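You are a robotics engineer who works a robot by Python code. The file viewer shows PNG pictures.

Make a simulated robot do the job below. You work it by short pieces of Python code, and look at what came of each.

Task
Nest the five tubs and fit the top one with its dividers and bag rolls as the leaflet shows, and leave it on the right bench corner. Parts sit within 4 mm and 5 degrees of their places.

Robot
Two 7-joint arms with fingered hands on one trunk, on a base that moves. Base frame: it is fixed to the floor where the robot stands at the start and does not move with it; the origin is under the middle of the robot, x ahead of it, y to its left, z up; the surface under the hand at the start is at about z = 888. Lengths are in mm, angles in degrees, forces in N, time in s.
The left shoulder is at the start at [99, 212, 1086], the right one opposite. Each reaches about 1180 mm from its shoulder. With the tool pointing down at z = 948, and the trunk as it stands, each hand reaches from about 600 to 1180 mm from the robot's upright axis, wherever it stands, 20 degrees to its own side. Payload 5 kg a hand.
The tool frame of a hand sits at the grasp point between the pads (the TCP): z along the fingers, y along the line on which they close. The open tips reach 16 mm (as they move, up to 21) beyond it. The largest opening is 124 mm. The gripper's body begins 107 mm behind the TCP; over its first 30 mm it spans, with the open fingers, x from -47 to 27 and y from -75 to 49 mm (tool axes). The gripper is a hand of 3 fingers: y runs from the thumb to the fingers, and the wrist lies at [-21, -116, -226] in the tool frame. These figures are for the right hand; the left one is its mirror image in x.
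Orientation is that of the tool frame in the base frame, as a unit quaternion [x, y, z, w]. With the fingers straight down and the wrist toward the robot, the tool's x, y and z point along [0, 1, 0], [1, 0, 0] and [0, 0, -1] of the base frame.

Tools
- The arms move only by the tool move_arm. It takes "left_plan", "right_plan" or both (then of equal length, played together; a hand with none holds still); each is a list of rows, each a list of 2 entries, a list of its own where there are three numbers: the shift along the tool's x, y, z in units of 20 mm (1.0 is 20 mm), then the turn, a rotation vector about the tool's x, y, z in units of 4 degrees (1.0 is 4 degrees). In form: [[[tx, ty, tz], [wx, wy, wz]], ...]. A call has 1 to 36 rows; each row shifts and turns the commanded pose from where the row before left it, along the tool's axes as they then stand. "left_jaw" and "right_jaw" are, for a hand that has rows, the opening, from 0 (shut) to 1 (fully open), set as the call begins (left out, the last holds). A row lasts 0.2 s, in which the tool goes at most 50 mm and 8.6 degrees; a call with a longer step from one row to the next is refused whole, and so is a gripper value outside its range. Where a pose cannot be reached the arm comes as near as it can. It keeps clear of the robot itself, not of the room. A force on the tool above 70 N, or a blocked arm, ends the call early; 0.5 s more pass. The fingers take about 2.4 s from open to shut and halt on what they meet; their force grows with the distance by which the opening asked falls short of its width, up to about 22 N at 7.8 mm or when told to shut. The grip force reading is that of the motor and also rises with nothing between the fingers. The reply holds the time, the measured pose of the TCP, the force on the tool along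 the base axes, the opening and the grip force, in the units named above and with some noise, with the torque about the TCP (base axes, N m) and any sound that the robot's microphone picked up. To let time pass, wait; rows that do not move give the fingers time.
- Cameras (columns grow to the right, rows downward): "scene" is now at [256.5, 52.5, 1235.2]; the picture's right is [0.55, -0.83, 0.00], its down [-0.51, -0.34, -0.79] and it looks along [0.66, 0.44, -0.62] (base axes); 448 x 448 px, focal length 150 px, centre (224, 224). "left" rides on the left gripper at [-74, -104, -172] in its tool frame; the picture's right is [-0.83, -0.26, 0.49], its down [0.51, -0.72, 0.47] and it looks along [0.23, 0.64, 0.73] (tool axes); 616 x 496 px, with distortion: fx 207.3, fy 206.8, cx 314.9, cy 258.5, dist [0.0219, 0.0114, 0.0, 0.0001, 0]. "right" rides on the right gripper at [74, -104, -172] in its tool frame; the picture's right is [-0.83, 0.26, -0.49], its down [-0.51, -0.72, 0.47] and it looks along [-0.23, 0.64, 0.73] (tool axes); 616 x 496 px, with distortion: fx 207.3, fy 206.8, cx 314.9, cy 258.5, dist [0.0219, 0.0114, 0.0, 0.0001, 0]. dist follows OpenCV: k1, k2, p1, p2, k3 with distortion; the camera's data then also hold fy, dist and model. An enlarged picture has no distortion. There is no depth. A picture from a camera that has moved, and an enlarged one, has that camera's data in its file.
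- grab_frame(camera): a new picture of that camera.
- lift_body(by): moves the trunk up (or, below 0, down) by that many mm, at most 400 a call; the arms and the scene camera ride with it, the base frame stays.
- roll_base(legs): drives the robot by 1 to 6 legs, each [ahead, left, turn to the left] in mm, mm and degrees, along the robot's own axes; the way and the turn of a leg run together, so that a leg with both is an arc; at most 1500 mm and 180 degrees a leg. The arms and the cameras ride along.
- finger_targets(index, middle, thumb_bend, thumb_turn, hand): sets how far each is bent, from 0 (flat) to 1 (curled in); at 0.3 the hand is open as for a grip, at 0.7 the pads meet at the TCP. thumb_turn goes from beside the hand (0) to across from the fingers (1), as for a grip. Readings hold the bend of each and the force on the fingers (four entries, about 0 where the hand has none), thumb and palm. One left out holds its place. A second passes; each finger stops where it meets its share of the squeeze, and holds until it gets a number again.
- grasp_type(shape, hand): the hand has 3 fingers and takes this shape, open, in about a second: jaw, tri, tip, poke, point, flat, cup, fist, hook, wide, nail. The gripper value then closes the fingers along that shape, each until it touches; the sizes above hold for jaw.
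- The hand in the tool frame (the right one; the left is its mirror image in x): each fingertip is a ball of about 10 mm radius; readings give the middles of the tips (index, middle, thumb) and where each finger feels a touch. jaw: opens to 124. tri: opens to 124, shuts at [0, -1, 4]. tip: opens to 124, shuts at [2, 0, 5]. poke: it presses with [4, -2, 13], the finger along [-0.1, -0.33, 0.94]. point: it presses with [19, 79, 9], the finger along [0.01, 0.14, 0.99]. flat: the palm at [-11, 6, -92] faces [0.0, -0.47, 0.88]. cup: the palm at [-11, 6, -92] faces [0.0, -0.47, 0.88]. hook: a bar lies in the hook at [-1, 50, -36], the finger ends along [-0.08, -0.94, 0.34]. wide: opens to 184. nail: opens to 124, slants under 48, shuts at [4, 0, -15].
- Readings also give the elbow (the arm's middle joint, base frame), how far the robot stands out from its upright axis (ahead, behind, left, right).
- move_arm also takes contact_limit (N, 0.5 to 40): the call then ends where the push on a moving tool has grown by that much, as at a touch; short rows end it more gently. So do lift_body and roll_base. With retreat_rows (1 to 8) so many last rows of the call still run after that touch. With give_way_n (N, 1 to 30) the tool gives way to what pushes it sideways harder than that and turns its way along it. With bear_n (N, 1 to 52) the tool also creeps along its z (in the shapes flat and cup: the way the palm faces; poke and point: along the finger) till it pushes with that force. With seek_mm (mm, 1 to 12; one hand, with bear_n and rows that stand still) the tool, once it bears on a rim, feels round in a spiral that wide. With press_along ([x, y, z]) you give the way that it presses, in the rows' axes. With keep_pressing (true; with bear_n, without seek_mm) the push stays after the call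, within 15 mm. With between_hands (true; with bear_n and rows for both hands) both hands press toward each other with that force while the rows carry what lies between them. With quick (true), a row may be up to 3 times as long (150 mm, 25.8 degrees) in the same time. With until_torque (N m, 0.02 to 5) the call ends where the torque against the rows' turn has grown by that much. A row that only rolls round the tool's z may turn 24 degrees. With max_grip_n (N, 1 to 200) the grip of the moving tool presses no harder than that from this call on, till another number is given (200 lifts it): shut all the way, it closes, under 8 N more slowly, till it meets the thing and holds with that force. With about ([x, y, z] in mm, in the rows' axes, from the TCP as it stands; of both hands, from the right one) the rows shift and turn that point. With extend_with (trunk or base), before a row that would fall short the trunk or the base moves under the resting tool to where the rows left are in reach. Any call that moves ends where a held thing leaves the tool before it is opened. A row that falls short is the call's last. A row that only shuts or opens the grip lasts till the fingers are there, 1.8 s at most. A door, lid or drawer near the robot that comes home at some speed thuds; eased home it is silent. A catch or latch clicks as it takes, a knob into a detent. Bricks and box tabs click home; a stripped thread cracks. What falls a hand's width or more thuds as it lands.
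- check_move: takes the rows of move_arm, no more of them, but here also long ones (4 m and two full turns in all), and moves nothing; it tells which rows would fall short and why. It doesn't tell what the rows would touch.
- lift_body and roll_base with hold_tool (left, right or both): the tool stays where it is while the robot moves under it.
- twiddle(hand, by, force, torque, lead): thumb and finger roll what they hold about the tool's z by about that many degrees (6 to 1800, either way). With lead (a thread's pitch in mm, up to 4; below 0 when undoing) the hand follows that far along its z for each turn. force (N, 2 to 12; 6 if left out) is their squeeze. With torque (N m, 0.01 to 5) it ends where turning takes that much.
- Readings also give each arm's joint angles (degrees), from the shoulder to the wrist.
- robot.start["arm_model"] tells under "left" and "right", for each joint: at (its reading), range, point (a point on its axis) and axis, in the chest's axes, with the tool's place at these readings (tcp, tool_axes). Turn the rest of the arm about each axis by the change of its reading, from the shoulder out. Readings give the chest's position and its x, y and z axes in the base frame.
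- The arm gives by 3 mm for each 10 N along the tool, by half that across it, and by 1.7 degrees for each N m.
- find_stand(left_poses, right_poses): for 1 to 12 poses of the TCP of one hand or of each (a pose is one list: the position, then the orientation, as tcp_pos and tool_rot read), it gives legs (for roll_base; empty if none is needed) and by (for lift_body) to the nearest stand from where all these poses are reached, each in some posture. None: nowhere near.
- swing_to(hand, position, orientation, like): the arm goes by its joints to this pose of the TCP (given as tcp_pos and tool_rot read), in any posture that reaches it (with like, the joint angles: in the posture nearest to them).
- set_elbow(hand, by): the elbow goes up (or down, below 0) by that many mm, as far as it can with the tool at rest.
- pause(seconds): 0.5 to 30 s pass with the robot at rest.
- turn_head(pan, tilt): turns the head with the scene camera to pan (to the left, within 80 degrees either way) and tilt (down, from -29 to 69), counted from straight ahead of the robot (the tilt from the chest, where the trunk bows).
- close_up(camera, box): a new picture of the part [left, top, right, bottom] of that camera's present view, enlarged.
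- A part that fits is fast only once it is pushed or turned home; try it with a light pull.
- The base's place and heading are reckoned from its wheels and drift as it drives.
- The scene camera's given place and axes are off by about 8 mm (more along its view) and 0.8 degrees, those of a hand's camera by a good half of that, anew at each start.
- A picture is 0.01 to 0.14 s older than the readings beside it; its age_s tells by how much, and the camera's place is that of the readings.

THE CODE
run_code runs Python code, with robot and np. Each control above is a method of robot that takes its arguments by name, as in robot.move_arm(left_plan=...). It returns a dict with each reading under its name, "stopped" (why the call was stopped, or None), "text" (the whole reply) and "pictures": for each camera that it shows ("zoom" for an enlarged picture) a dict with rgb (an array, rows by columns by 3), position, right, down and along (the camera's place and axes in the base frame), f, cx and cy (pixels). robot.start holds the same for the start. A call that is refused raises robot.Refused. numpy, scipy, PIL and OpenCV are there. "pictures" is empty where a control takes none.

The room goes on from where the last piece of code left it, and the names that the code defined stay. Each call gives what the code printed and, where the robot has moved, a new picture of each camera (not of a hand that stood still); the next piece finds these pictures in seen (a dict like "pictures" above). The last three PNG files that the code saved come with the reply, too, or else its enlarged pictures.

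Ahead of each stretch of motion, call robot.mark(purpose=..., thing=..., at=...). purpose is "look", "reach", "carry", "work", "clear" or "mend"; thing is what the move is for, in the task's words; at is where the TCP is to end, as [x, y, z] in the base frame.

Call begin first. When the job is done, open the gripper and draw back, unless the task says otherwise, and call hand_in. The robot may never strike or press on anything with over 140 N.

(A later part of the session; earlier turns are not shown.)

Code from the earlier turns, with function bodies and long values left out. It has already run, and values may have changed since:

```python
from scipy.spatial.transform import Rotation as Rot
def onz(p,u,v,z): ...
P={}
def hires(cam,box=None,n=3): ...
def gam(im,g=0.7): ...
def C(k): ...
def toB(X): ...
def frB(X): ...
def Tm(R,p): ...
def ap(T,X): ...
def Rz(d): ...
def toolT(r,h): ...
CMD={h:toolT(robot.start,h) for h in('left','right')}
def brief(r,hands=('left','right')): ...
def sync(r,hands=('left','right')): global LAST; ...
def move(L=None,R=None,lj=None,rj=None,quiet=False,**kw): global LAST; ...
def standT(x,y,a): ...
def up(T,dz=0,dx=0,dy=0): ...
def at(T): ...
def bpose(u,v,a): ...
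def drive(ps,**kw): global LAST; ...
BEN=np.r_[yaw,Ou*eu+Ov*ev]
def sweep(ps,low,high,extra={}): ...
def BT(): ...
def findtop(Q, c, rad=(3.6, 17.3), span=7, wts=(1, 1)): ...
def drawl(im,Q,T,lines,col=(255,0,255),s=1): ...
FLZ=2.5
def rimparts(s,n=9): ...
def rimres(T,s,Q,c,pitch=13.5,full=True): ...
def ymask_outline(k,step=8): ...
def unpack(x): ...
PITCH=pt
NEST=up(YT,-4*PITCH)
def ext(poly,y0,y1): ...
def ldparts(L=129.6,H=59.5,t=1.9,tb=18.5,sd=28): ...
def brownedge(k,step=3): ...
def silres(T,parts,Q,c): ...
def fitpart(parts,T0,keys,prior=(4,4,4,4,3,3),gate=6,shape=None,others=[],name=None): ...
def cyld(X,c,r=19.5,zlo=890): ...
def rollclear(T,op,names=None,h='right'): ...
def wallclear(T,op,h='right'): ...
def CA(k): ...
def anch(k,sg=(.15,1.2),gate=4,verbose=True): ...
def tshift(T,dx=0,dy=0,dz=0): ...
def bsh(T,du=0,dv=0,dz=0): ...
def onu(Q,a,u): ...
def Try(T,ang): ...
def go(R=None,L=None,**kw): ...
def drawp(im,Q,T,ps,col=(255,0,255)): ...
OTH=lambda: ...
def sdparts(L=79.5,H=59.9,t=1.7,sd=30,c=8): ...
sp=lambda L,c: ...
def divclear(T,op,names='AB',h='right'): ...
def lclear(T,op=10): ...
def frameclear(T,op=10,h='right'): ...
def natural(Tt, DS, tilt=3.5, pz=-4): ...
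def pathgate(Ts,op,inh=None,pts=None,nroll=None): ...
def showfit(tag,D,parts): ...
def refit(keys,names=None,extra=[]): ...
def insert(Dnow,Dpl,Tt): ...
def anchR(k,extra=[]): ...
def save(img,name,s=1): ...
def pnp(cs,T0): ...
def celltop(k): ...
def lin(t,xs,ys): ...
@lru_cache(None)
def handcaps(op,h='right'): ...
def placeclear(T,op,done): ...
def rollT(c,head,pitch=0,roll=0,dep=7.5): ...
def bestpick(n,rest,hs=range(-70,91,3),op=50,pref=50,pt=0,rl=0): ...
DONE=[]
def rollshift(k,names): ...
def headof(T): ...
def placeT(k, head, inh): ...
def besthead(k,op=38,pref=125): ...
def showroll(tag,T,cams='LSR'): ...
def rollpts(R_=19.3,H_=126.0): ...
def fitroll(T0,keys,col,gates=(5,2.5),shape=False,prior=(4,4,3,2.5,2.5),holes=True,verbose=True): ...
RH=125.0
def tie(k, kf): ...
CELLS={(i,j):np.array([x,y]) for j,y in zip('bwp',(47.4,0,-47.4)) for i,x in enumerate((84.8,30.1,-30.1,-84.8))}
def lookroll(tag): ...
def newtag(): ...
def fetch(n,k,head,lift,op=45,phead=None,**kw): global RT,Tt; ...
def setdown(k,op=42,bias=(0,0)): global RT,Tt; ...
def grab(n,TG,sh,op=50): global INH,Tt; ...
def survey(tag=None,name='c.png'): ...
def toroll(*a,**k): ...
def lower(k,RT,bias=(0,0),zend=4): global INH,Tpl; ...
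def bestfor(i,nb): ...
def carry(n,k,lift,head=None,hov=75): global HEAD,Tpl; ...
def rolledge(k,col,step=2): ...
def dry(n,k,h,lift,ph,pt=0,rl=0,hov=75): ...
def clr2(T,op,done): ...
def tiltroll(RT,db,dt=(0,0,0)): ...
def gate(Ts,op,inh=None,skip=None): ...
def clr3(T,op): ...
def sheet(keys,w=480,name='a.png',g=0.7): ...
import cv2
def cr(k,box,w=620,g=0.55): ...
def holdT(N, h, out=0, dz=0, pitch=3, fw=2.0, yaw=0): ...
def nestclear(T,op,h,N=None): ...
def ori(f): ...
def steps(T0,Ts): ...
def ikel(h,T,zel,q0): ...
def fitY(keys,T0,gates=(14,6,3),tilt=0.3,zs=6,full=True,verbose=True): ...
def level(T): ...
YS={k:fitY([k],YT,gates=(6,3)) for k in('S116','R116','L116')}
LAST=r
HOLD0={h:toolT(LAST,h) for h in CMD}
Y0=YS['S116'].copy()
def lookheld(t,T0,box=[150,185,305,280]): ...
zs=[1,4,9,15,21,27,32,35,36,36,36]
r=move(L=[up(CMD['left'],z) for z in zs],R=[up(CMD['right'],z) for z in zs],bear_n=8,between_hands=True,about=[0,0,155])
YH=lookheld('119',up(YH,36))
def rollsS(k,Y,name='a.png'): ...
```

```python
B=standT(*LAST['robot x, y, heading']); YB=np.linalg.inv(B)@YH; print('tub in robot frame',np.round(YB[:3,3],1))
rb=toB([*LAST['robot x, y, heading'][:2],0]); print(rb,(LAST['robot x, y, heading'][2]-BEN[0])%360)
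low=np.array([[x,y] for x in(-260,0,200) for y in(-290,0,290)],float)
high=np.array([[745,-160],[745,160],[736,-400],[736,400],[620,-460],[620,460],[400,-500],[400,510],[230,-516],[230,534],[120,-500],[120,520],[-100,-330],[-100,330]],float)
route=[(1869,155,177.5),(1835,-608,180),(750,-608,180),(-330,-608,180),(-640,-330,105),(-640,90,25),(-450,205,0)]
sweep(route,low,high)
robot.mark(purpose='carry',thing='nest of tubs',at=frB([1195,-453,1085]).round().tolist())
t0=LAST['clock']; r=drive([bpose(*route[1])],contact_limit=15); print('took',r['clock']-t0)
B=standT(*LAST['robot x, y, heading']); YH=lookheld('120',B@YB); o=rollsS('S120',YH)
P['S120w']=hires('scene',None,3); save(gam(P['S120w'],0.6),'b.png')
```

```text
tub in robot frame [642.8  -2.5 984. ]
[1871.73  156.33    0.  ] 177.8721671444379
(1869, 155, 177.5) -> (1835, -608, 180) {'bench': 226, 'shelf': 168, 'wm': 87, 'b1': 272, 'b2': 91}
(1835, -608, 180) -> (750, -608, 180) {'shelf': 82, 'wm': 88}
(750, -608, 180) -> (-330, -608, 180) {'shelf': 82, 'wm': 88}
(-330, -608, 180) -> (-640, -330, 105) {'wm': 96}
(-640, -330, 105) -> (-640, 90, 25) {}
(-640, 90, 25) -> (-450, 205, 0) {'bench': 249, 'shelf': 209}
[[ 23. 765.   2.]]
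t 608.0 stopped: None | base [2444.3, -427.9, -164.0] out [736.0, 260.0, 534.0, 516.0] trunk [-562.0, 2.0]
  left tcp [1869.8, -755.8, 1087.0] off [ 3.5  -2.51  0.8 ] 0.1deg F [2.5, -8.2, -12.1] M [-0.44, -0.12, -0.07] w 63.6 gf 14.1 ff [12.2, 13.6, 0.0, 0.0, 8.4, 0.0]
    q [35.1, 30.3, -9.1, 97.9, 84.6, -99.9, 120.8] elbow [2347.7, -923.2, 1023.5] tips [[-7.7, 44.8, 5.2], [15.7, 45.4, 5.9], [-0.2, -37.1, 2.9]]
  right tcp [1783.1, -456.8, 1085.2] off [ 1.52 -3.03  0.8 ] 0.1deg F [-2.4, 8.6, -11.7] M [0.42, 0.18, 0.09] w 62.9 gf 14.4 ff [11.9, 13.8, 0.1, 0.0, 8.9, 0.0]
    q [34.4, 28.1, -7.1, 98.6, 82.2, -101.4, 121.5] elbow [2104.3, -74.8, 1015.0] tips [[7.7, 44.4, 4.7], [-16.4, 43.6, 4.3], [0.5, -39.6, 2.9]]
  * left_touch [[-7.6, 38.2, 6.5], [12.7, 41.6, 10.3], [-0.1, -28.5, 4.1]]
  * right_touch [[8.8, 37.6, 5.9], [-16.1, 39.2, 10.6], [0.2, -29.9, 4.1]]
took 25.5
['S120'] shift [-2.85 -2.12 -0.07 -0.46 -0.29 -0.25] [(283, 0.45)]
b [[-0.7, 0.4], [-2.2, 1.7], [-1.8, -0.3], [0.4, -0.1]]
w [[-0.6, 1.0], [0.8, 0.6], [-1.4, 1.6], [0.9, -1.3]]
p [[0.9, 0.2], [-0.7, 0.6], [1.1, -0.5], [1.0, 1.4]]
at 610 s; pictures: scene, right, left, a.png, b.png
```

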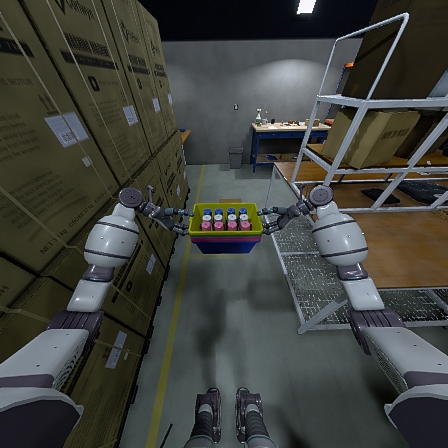

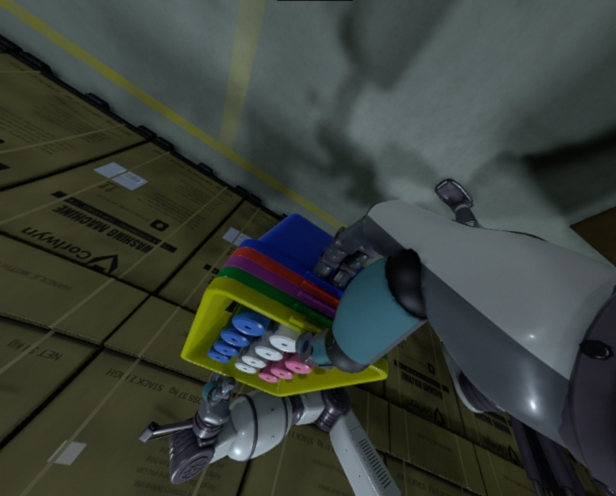

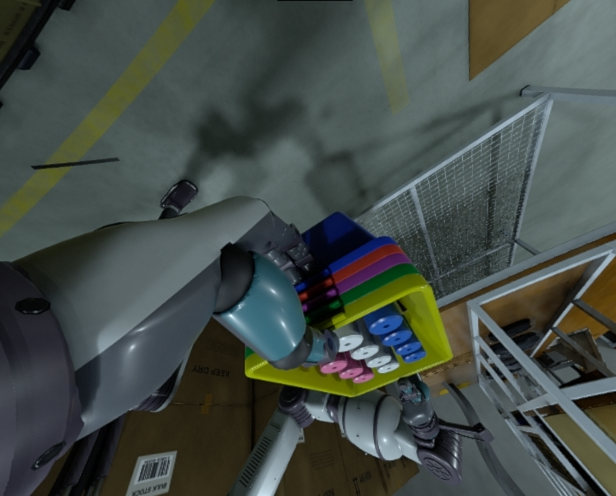

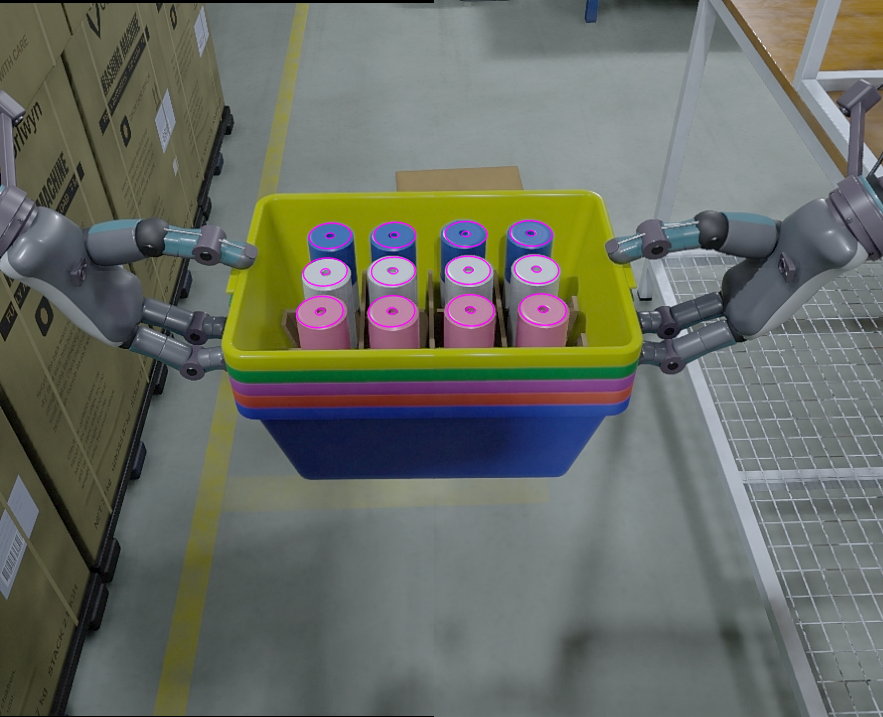

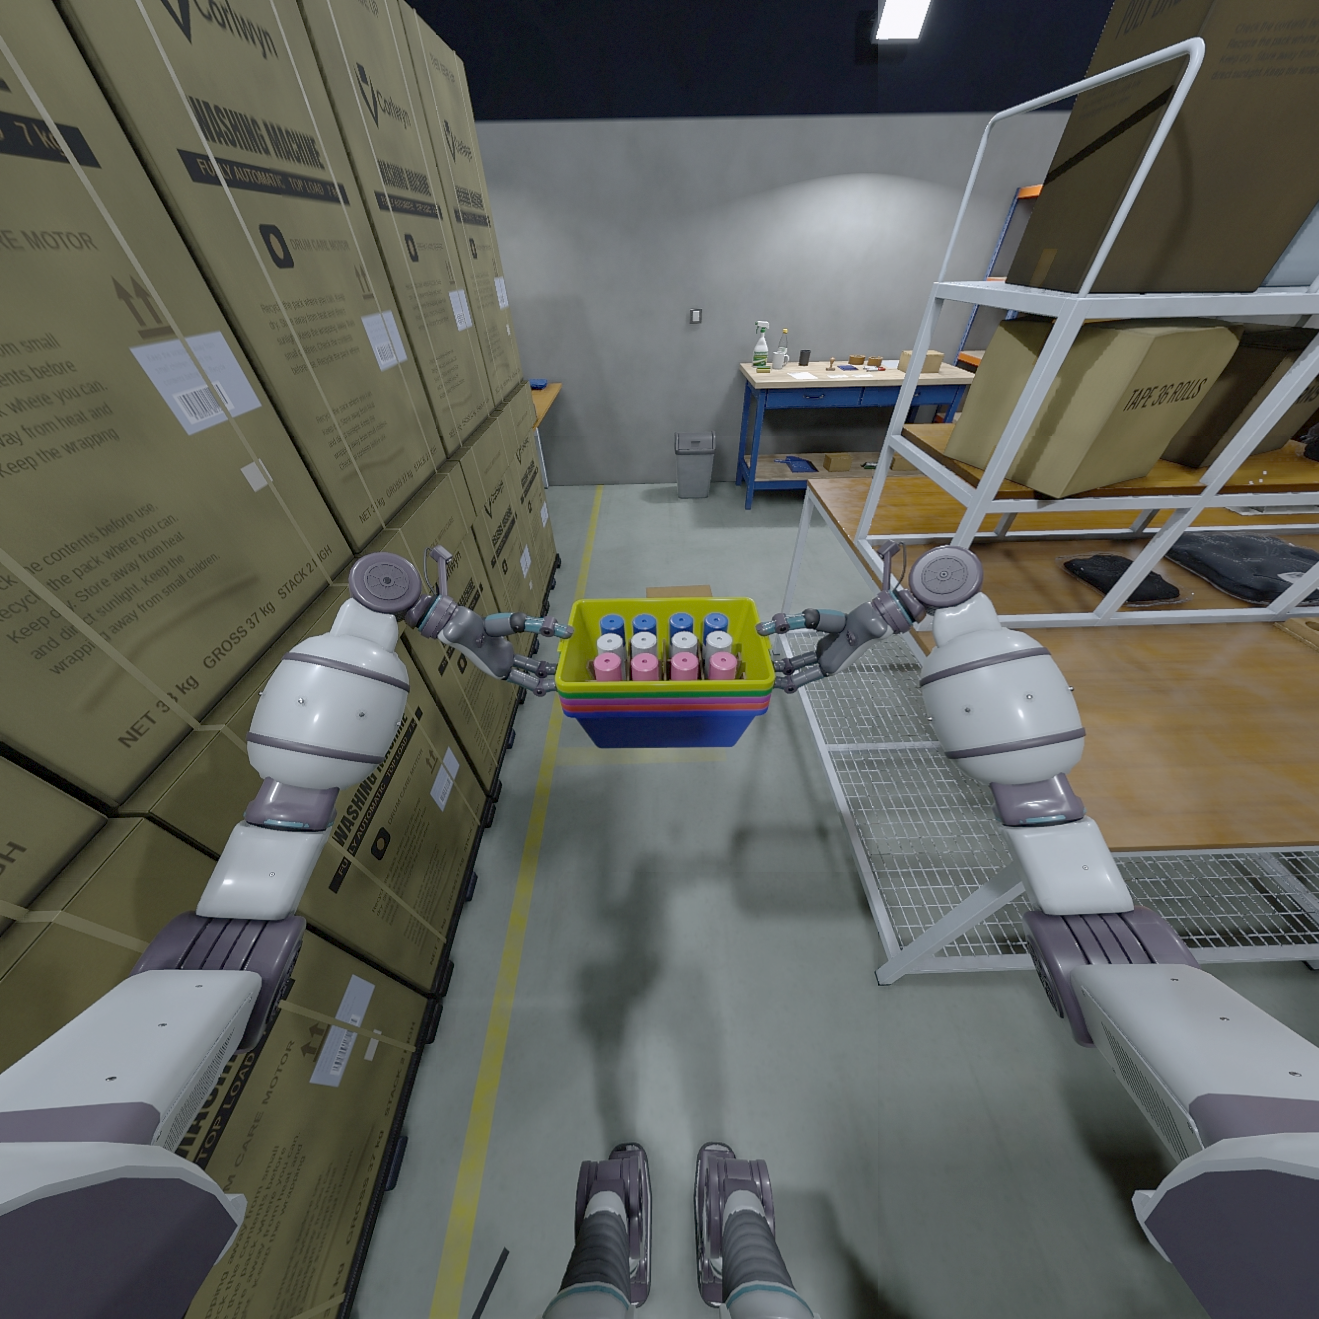

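```python
Q=C('S120w'); B=standT(*LAST['robot x, y, heading']); Bi=np.linalg.inv(B)
def rel(uv,z): return np.round(ap(Bi,onz(Q,*uv,z))[:2])
for nm,pts,z in [('yellow line',[(599,488),(565,680),(531,860),(487,1095),(444,1316)],0),('pallet feet',[(560,565),(514,745),(493,825),(472,900),(438,1040),(396,1188)],0),('box bottom',[(556,560),(487,797),(430,998),(338,1316)],60),('bench end',[(808,481),(858,552)],889),('far edge',[(1118,849),(1316,845)],889),('leg foot',[(878,984)],0),('lower shelf',[(888,441),(972,508)],1200),('top shelf',[(933,283),(1075,297)],1580),('blue bench foot',[(748,508)],0),('bin',[(694,498)],0),('wall',[(600,486)],0)]:
    print(nm,[rel(p,z).tolist() for p in pts],[np.round(toB(onz(Q,*p,z))[:2]).tolist() for p in pts])
im=gam(P['S120w'],0.6); save(np.hstack([cv2.resize(im[420:680,760:1020],None,fx=3,fy=3,interpolation=cv2.INTER_CUBIC),cv2.resize(im[780:1040,850:1110],None,fx=3,fy=3,interpolation=cv2.INTER_CUBIC)]),'a.png')
```

```text
yellow line [[4055.0, 548.0], [1656.0, 487.0], [779.0, 472.0], [196.0, 461.0], [-118.0, 458.0]] [[-2234.0, -1115.0], [165.0, -1072.0], [1043.0, -1064.0], [1626.0, -1057.0], [1939.0, -1057.0]]
pallet feet [[2747.0, 686.0], [1269.0, 647.0], [909.0, 639.0], [652.0, 638.0], [303.0, 623.0], [47.0, 625.0]] [[-927.0, -1263.0], [552.0, -1235.0], [912.0, -1230.0], [1169.0, -1231.0], [1518.0, -1218.0], [1774.0, -1223.0]]
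box bottom [[2709.0, 696.0], [988.0, 667.0], [383.0, 653.0], [-108.0, 645.0]] [[-889.0, -1274.0], [832.0, -1257.0], [1437.0, -1247.0], [1928.0, -1243.0]]
bench end [[1830.0, -563.0], [1286.0, -573.0]] [[-1.0, -21.0], [544.0, -15.0]]
far edge [[407.0, -663.0], [409.0, -956.0]] [[1423.0, 69.0], [1423.0, 362.0]]
leg foot [[415.0, -597.0]] [[1414.0, 3.0]]
lower shelf [[1265.0, -549.0], [885.0, -554.0]] [[564.0, -39.0], [944.0, -37.0]]
top shelf [[-543.0, 322.0], [-334.0, 340.0]] [[2366.0, -923.0], [2156.0, -940.0]]
blue bench foot [[3591.0, -707.0]] [[-1761.0, 136.0]]
bin [[3805.0, -282.0]] [[-1978.0, -287.0]]
wall [[4100.0, 543.0]] [[-2279.0, -1110.0]]
at 610 s; pictures: a.png
```

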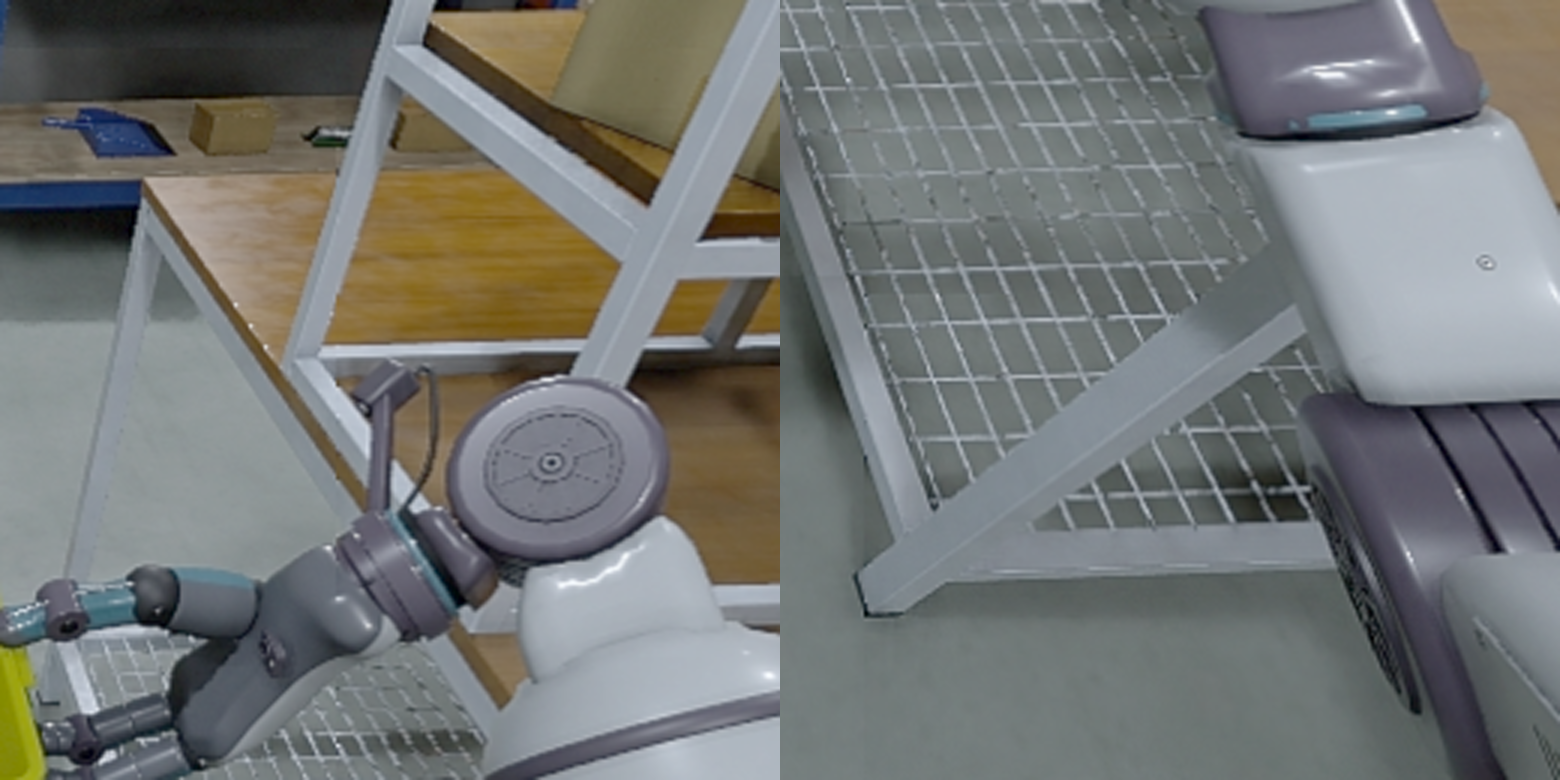

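```python
def setpose(u,v,a):
    global BEN
    x,y,h=LAST['robot x, y, heading']; yaw=(h-a+180)%360-180; BEN=np.r_[yaw,np.array([x,y])-Rz(yaw)[:2,:2]@np.array([u,v])]; print('BEN',BEN,toB([x,y,0]))
setpose(1832,-604,178.9)
robot.mark(purpose='carry',thing='nest of tubs',at=frB([-305,-460,1085]).round().tolist())
t0=LAST['clock']; r=drive([bpose(336,-612,180)]); print('took',r['clock']-t0)
B=standT(*LAST['robot x, y, heading']); YH=lookheld('121',B@YB); o=rollsS('S121',YH)
P['S121w']=hires('scene',None,3); save(gam(P['S121w'],0.6),'b.png')
```

```text
BEN [  17.1   515.69 -389.28] [1832. -604.    0.]
[[1496.   22.    1.]]
t 627.7 stopped: None | base [1017.8, -875.2, -161.8] out [736.0, 260.0, 535.0, 518.0] trunk [-562.0, 2.0]
  left tcp [453.2, -1229.1, 1086.7] off [ 0.48 -6.56  0.5 ] 0.2deg F [5.2, -13.6, -12.3] M [-0.55, -0.14, -0.11] w 62.9 gf 14.2 ff [11.4, 15.5, 0.0, 0.0, 7.3, 0.0]
    q [35.1, 30.5, -9.0, 97.8, 84.6, -100.0, 120.7] elbow [937.2, -1375.1, 1027.5] tips [[-9.0, 46.4, 4.7], [15.6, 46.0, 3.9], [-1.4, -33.1, 3.4]]
  right tcp [354.6, -928.0, 1087.2] off [-1.96 -1.51  2.8 ] 0.4deg F [-5.0, 14.6, -10.5] M [0.45, 0.15, -0.01] w 53.6 gf 14.2 ff [15.9, 15.1, 0.1, 0.1, 6.1, 0.0]
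    q [34.3, 28.2, -6.9, 98.6, 82.2, -101.4, 121.5] elbow [663.1, -534.6, 1015.6] tips [[9.2, 40.8, 5.2], [-16.8, 38.4, 4.2], [2.1, -29.2, 1.3]]
  * left_touch [[-8.4, 39.7, 5.4], [14.3, 43.2, 10.6], [-0.9, -27.5, 2.5]]
  * right_touch [[8.8, 36.2, 8.3], [-18.2, 38.9, 13.3], [0.3, -23.1, 3.0]]
took 19.700000000000045
['S121'] shift [-6.43  1.97 -3.51  0.03  0.25 -0.08] [(284, 0.26)]
b [[0.8, -0.1], [-0.8, 1.5], [-0.3, -0.3], [1.6, 0.5]]
w [[0.9, 0.3], [2.0, 0.4], [-0.1, 1.5], [1.9, -1.3]]
p [[1.8, -0.4], [0.3, 0.3], [2.0, -0.9], [1.8, 1.7]]
at 629 s; pictures: scene, right, left, a.png, b.png
```

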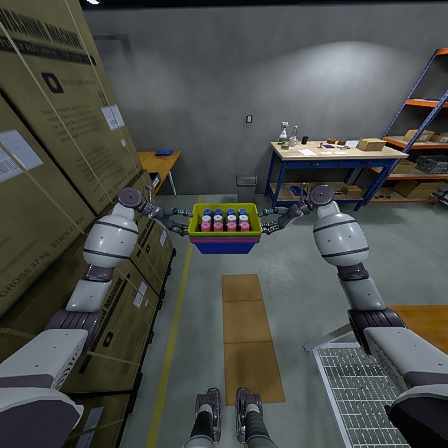

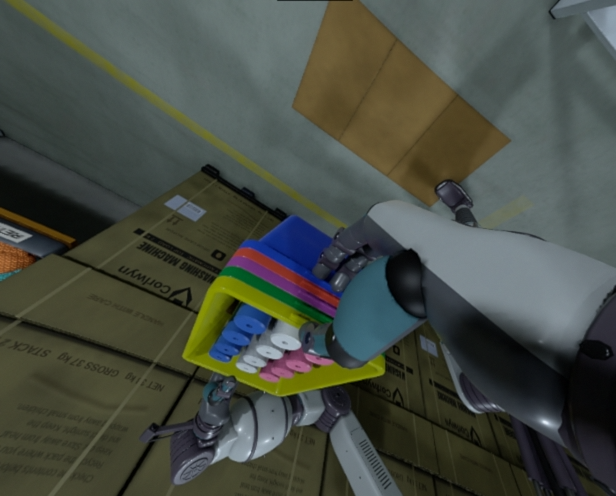

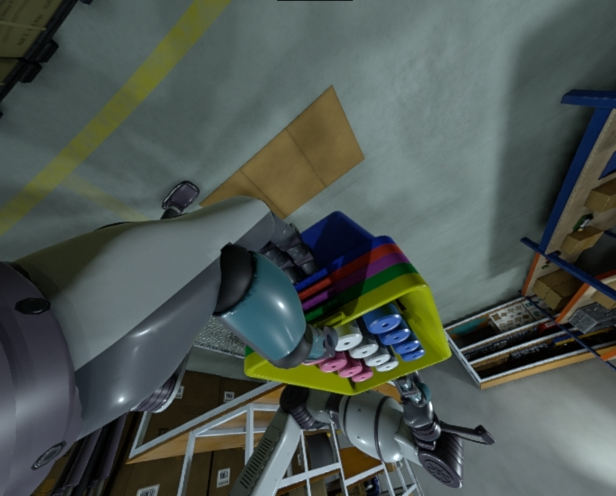

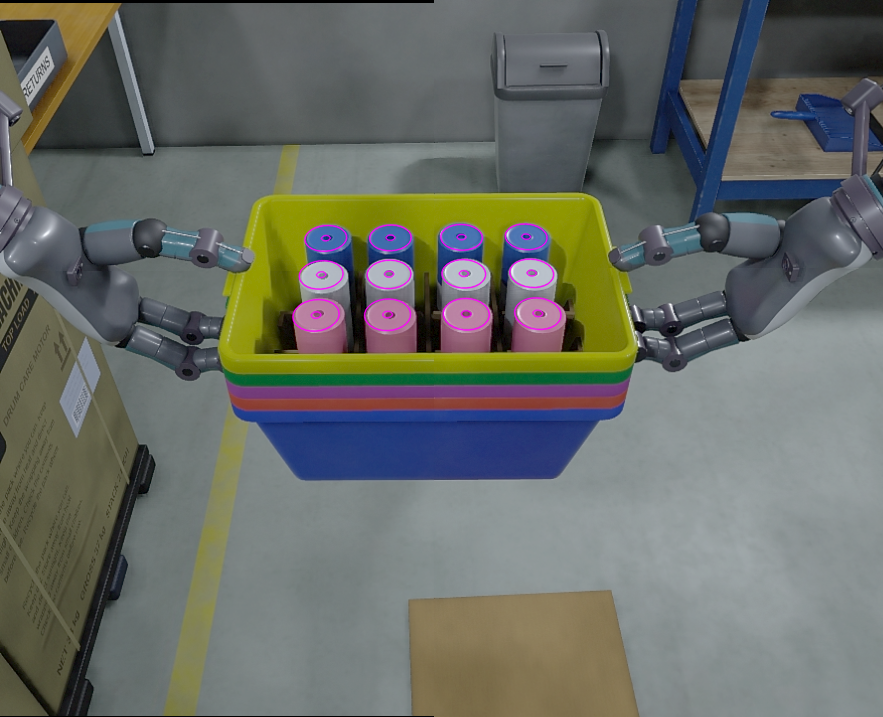

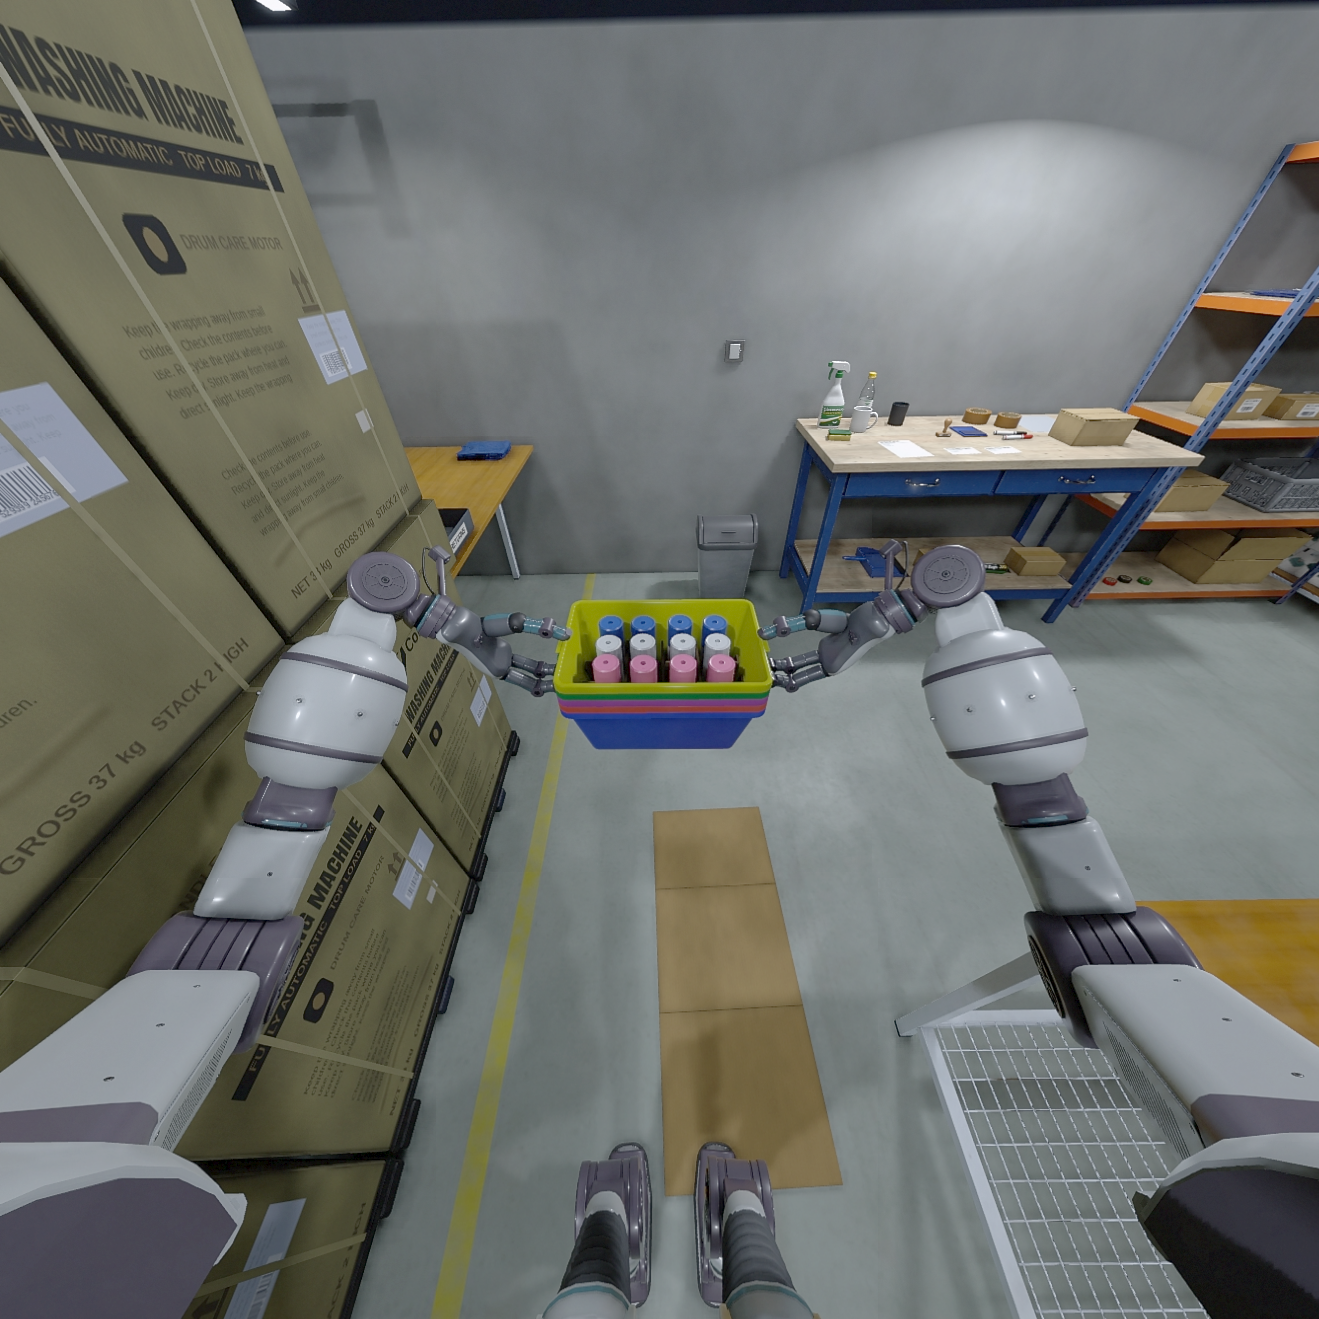

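```python
rr=robot.grab_frame(camera='scene')
P['R122']=hires('right',[240,220,380,360],1); P['L122']=hires('left',[250,220,390,360],1)
P['R122z']=hires('right',[290,240,370,320],1); P['L122z']=hires('left',[260,240,340,320],1)
P['S122r']=hires('scene',[245,200,285,240],1); P['S122l']=hires('scene',[168,200,208,240],1)
f=lambda k,g:cv2.resize(gam(P[k],g),(620,620),interpolation=cv2.INTER_CUBIC)
save(np.vstack([np.hstack([f('R122',.45),f('R122z',.4),f('S122r',.55)]),np.hstack([f('L122',.45),f('L122z',.4),f('S122l',.55)])]),'a.png')
print([k for k in rr.keys()][:12]); print(rr['text'][:1500])
```

```text
['stopped', 'text', 'taken', 'pictures']
taken
at 632 s; pictures: a.png
```

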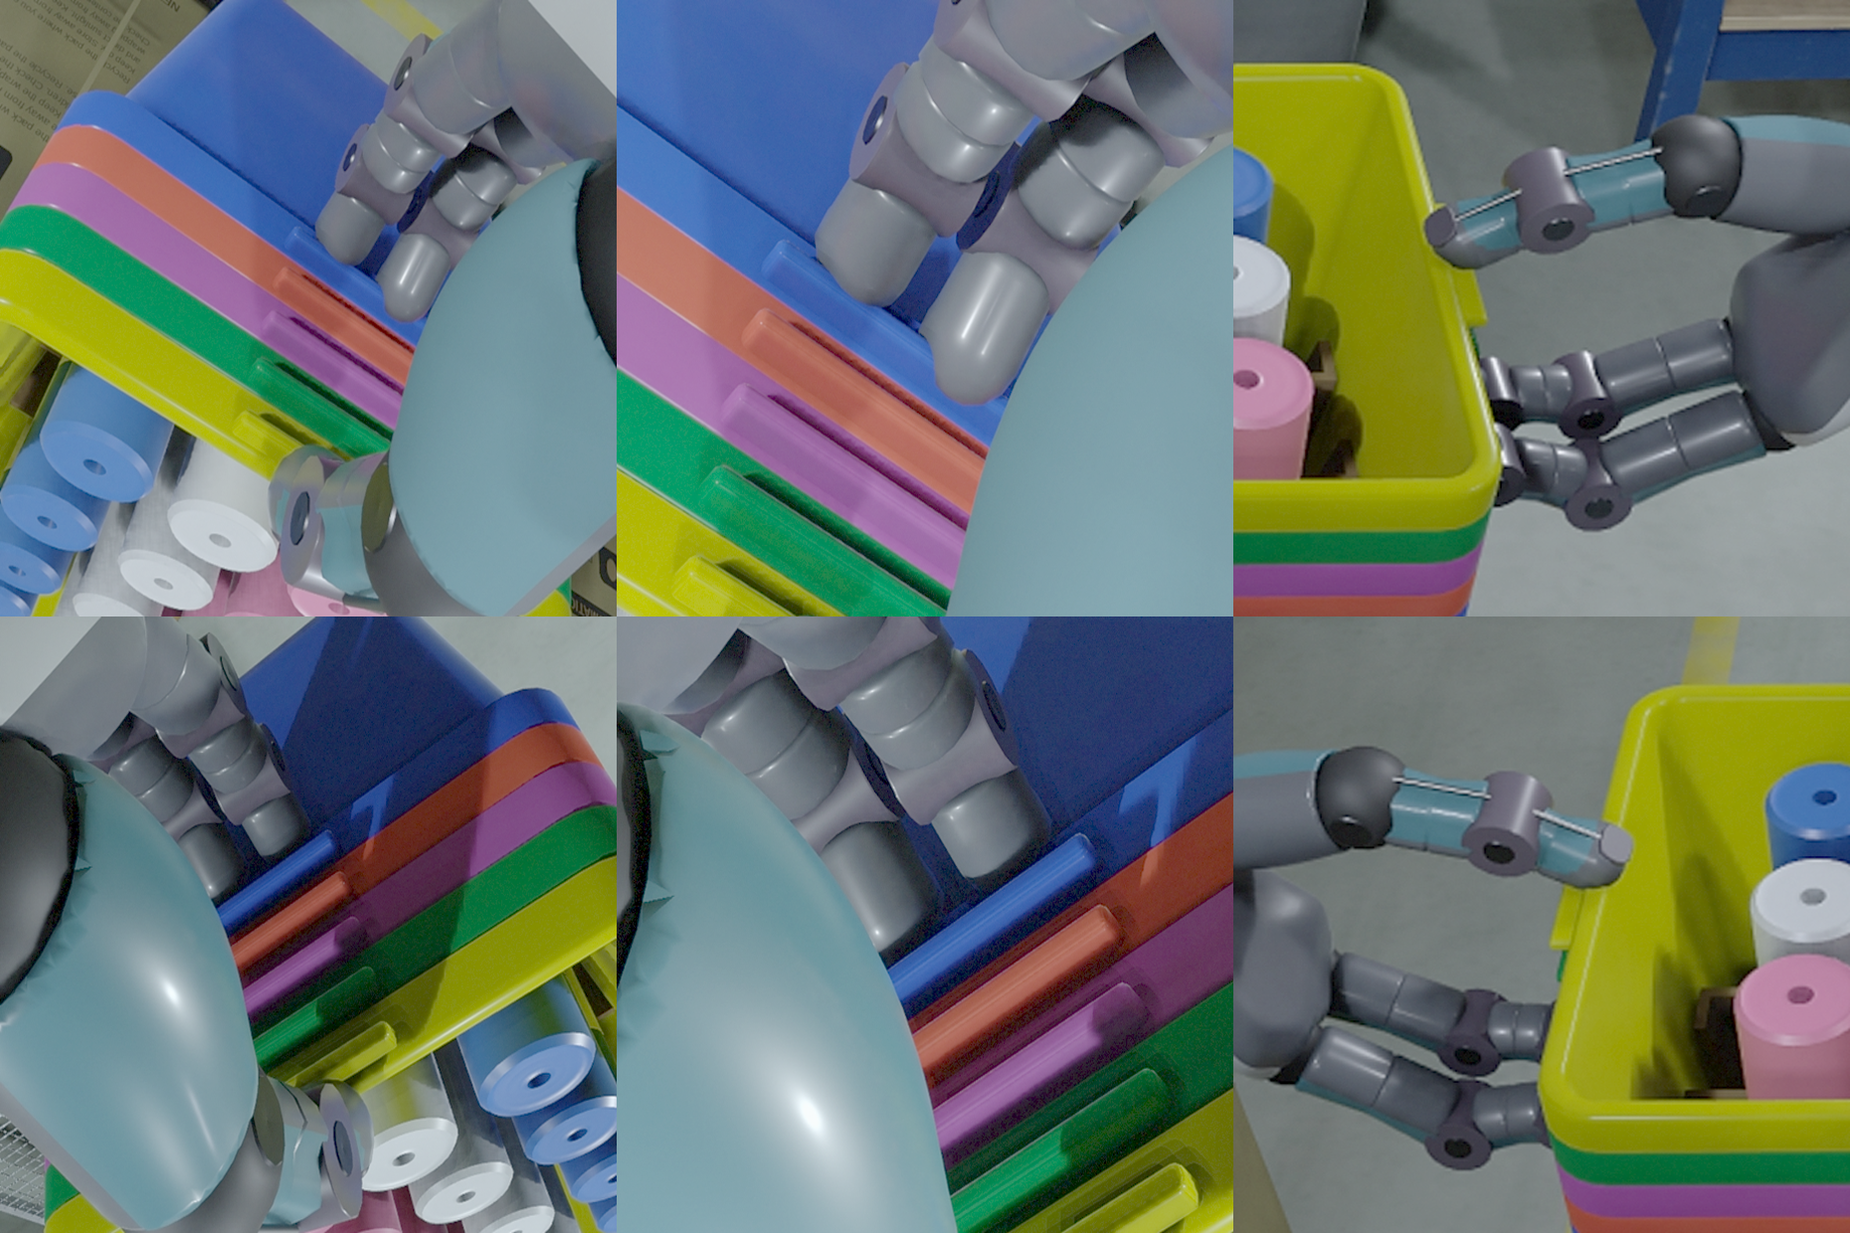

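```python
robot.mark(purpose='mend',thing='nest of tubs',at=at(CMD['right']))
sync(LAST,('left','right'))
r=move(L=[CMD['left']]*6,R=[CMD['right']]*6,bear_n=24,between_hands=True,about=[0,0,158])
def holdlook(t,Y):
    P['R'+t]=hires('right',[130,170,400,430],1); P['L'+t]=hires('left',[230,170,500,430],1); out={}
    for h,k in(('right','R'+t),('left','L'+t)):
        out[h]=fitY([k],Y,gates=(10,5,3),tilt=2,zs=20,verbose=False); Ni=np.linalg.inv(up(np.eye(4),-4*PITCH))@np.linalg.inv(out[h])
        print(h,'tips in nest frame',np.round(ap(Ni@toolT(LAST,h),np.array(LAST[h+'_fingertips'])),1).tolist())
    return out
o_=holdlook('123',YH)
P['R123z']=hires('right',[290,240,370,320],1); P['L123z']=hires('left',[260,240,340,320],1)
save(np.hstack([f('R123z',.4),f('L123z',.4)]),'a.png')
```

```text
t 632.9 stopped: None | base [1017.8, -875.2, -161.8] out [736.0, 260.0, 536.0, 518.0] trunk [-562.0, 2.0]
  left tcp [452.7, -1229.2, 1085.7] off [-0.5 -0.1 -1. ] 0.5deg F [7.5, -23.2, -13.0] M [-0.79, -0.22, -0.19] w 62.9 gf 14.0 ff [11.7, 22.0, 0.0, 0.0, 8.0, 0.1]
    q [35.2, 30.6, -9.3, 98.0, 84.2, -100.2, 120.9] elbow [934.3, -1374.3, 1031.8] tips [[-9.0, 46.4, 4.7], [15.6, 46.0, 3.9], [-1.4, -33.1, 3.4]]
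  right tcp [353.6, -927.2, 1086.2] off [-1.   0.8 -1. ] 0.5deg F [-7.9, 22.2, -11.4] M [0.67, 0.24, 0.01] w 53.7 gf 13.8 ff [17.9, 16.3, 0.1, 0.0, 7.9, 0.0]
    q [34.5, 28.3, -7.1, 98.7, 81.9, -101.5, 121.7] elbow [659.9, -534.2, 1016.9] tips [[9.2, 40.8, 5.2], [-16.8, 38.4, 4.2], [2.1, -29.2, 1.3]]
  * left_mean force [7.31, -20.41, -12.54]
  * left_touch [[-8.5, 39.2, 5.6], [13.0, 44.2, 12.3], [-1.3, -27.9, 2.5]]
  * right_mean force [-7.29, 20.7, -11.19]
  * right_touch [[9.1, 37.0, 8.1], [-17.0, 37.4, 12.0], [1.1, -23.4, 3.8]]
  * left joints allow a turn about the tool's z of [270.0, -90.0]
  * right joints allow a turn about the tool's z of [90.0, -270.0]
right tips in nest frame [[158.9, 11.2, 121.1], [159.4, -14.8, 123.7], [156.6, 4.4, 191.3]]
left tips in nest frame [[-155.5, 11.7, 113.2], [-156.3, -12.9, 113.6], [-151.1, 3.8, 192.6]]
at 635 s; pictures: scene, a.png
```

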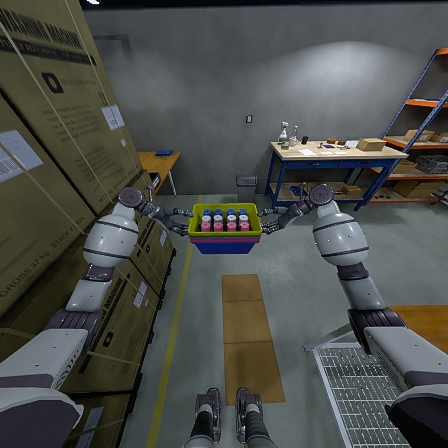

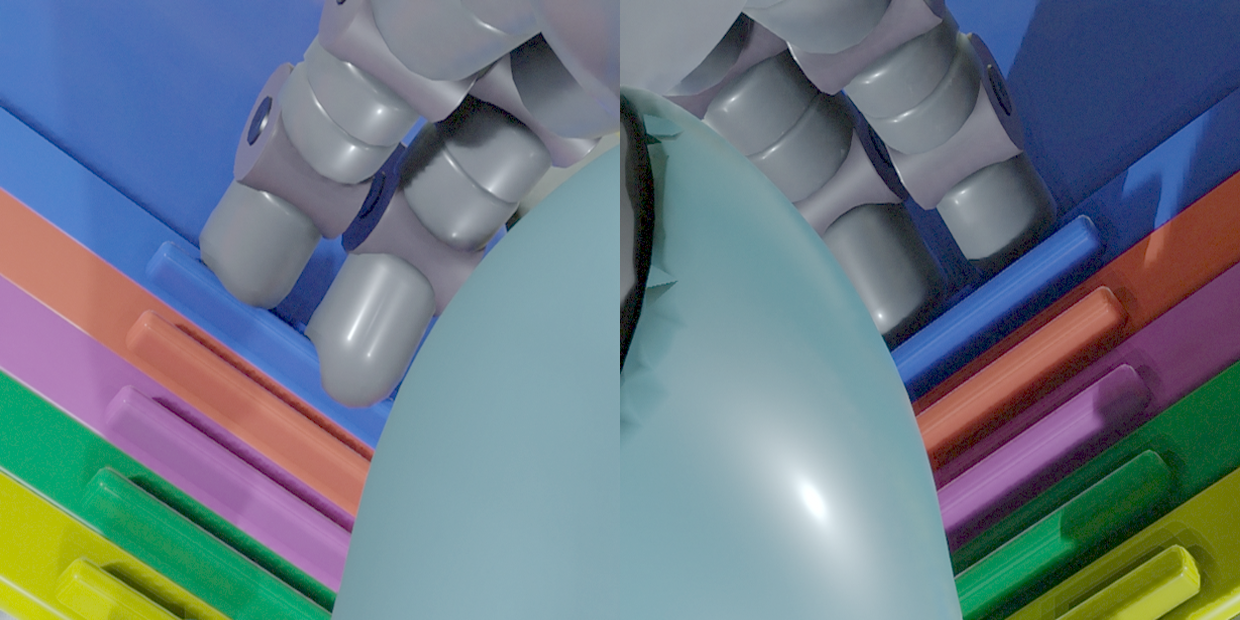

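```python
Q=C('S121w'); B=standT(*LAST['robot x, y, heading']); Bi=np.linalg.inv(B)
yl=np.array([rel(p,0) for p in[(589,578),(548,770),(505,1000),(443,1316)]]); print('yellow',yl.tolist(),'near edge',[rel(p,887).tolist() for p in[(1150,901),(1316,899)]],'foot',rel((897,1033),0))
rb=toB([*LAST['robot x, y, heading'][:2],0]); print(rb,(LAST['robot x, y, heading'][2]-BEN[0])%360,np.degrees(np.arctan(np.polyfit(yl[:,0],yl[:,1],1)[0])))
route=[(rb[0],rb[1],181),(-20,-600,176),(-590,-40,88),(-453,207,0)]
sweep(route,low,high)
```

```text
yellow [[2585.0, 467.0], [1146.0, 477.0], [392.0, 464.0], [-113.0, 461.0]] near edge [[339.0, -655.0], [338.0, -879.0]] foot [ 310. -608.]
[ 337.04 -612.08    0.  ] 181.09999999999997 0.13776997647429404
(np.float64(337.03702691377214), np.float64(-612.0776915754107), 181) -> (-20, -600, 176) {'shelf': 282, 'wm': 80}
(-20, -600, 176) -> (-590, -40, 88) {'bench': 293, 'wm': 124}
(-590, -40, 88) -> (-453, 207, 0) {'bench': 223, 'shelf': 191}
at 635 s; pictures: none, as the robot has not moved
```

```python
setpose(338,-606,179.9)
robot.mark(purpose='carry',thing='nest of tubs',at=frB([190,55,1085]).round().tolist())
t0=LAST['clock']; r=drive([bpose(-20,-595,176),bpose(-590,-40,88),bpose(-455,207,0)]); print('took',r['clock']-t0)
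B=standT(*LAST['robot x, y, heading']); YB=np.linalg.inv(standT(1017.8,-875.2,-161.8))@YH; YH=lookheld('124',B@YB); o=rollsS('S124',YH)
o_=holdlook('124',YH)
P['S124w']=hires('scene',None,3); save(gam(P['S124w'],0.6),'b.png')
```

```text
BEN [  18.3   506.61 -405.98] [ 338. -606.    0.]
[[358.   2.  -4.]
 [878.  58. -88.]
 [297.  93. -88.]]
t 689.8 stopped: None | base [5.1, -351.3, 15.8] out [736.0, 260.0, 536.0, 518.0] trunk [-562.0, 2.0]
  left tcp [586.0, -24.2, 1085.6] off [ 1.47 -2.93 -0.1 ] 0.3deg F [-7.4, 23.2, -12.8] M [0.87, 0.23, -0.2] w 63.6 gf 15.0 ff [13.8, 22.2, 0.0, 0.0, 7.6, 0.0]
    q [35.4, 30.6, -9.4, 98.0, 84.2, -100.3, 121.0] elbow [109.0, 144.6, 1028.0] tips [[-7.2, 46.9, 5.1], [15.7, 47.8, 4.1], [-1.4, -33.1, 3.4]]
  right tcp [670.4, -327.7, 1086.7] off [-0.49 -0.54  0.5 ] 0.2deg F [7.0, -22.4, -10.2] M [-0.57, -0.25, -0.01] w 53.8 gf 14.5 ff [20.8, 11.7, 0.1, 0.0, 8.9, 0.0]
    q [34.4, 28.2, -7.1, 98.8, 81.9, -101.4, 121.8] elbow [345.2, -708.2, 1016.5] tips [[9.2, 40.8, 5.2], [-16.8, 38.4, 4.2], [2.1, -29.2, 1.3]]
  * left_touch [[-8.8, 42.1, 7.3], [15.2, 45.2, 12.8], [-0.5, -27.1, 3.0]]
  * right_touch [[8.7, 38.0, 8.5], [-17.9, 36.8, 9.1], [0.9, -24.5, 4.1]]
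  * cut short leg 2, 3
took 56.89999999999998
['S124'] shift [ 0.46 -0.17  1.92  0.26  0.18  0.15] [(282, 0.48)]
b [[1.2, -1.6], [-0.1, -0.4], [0.7, -2.7], [2.9, -2.1]]
w [[1.0, -1.7], [2.2, -1.9], [0.7, -1.0], [3.2, -4.2]]
p [[1.6, -3.2], [0.5, -2.6], [2.8, -3.5], [2.9, -1.4]]
right tips in nest frame [[155.0, 11.2, 126.3], [155.6, -14.8, 128.9], [154.8, 4.6, 196.4]]
left tips in nest frame [[-157.2, 11.9, 123.5], [-158.6, -11.0, 123.1], [-150.9, 7.6, 203.3]]
at 694 s; pictures: scene, right, left, a.png, b.png
```

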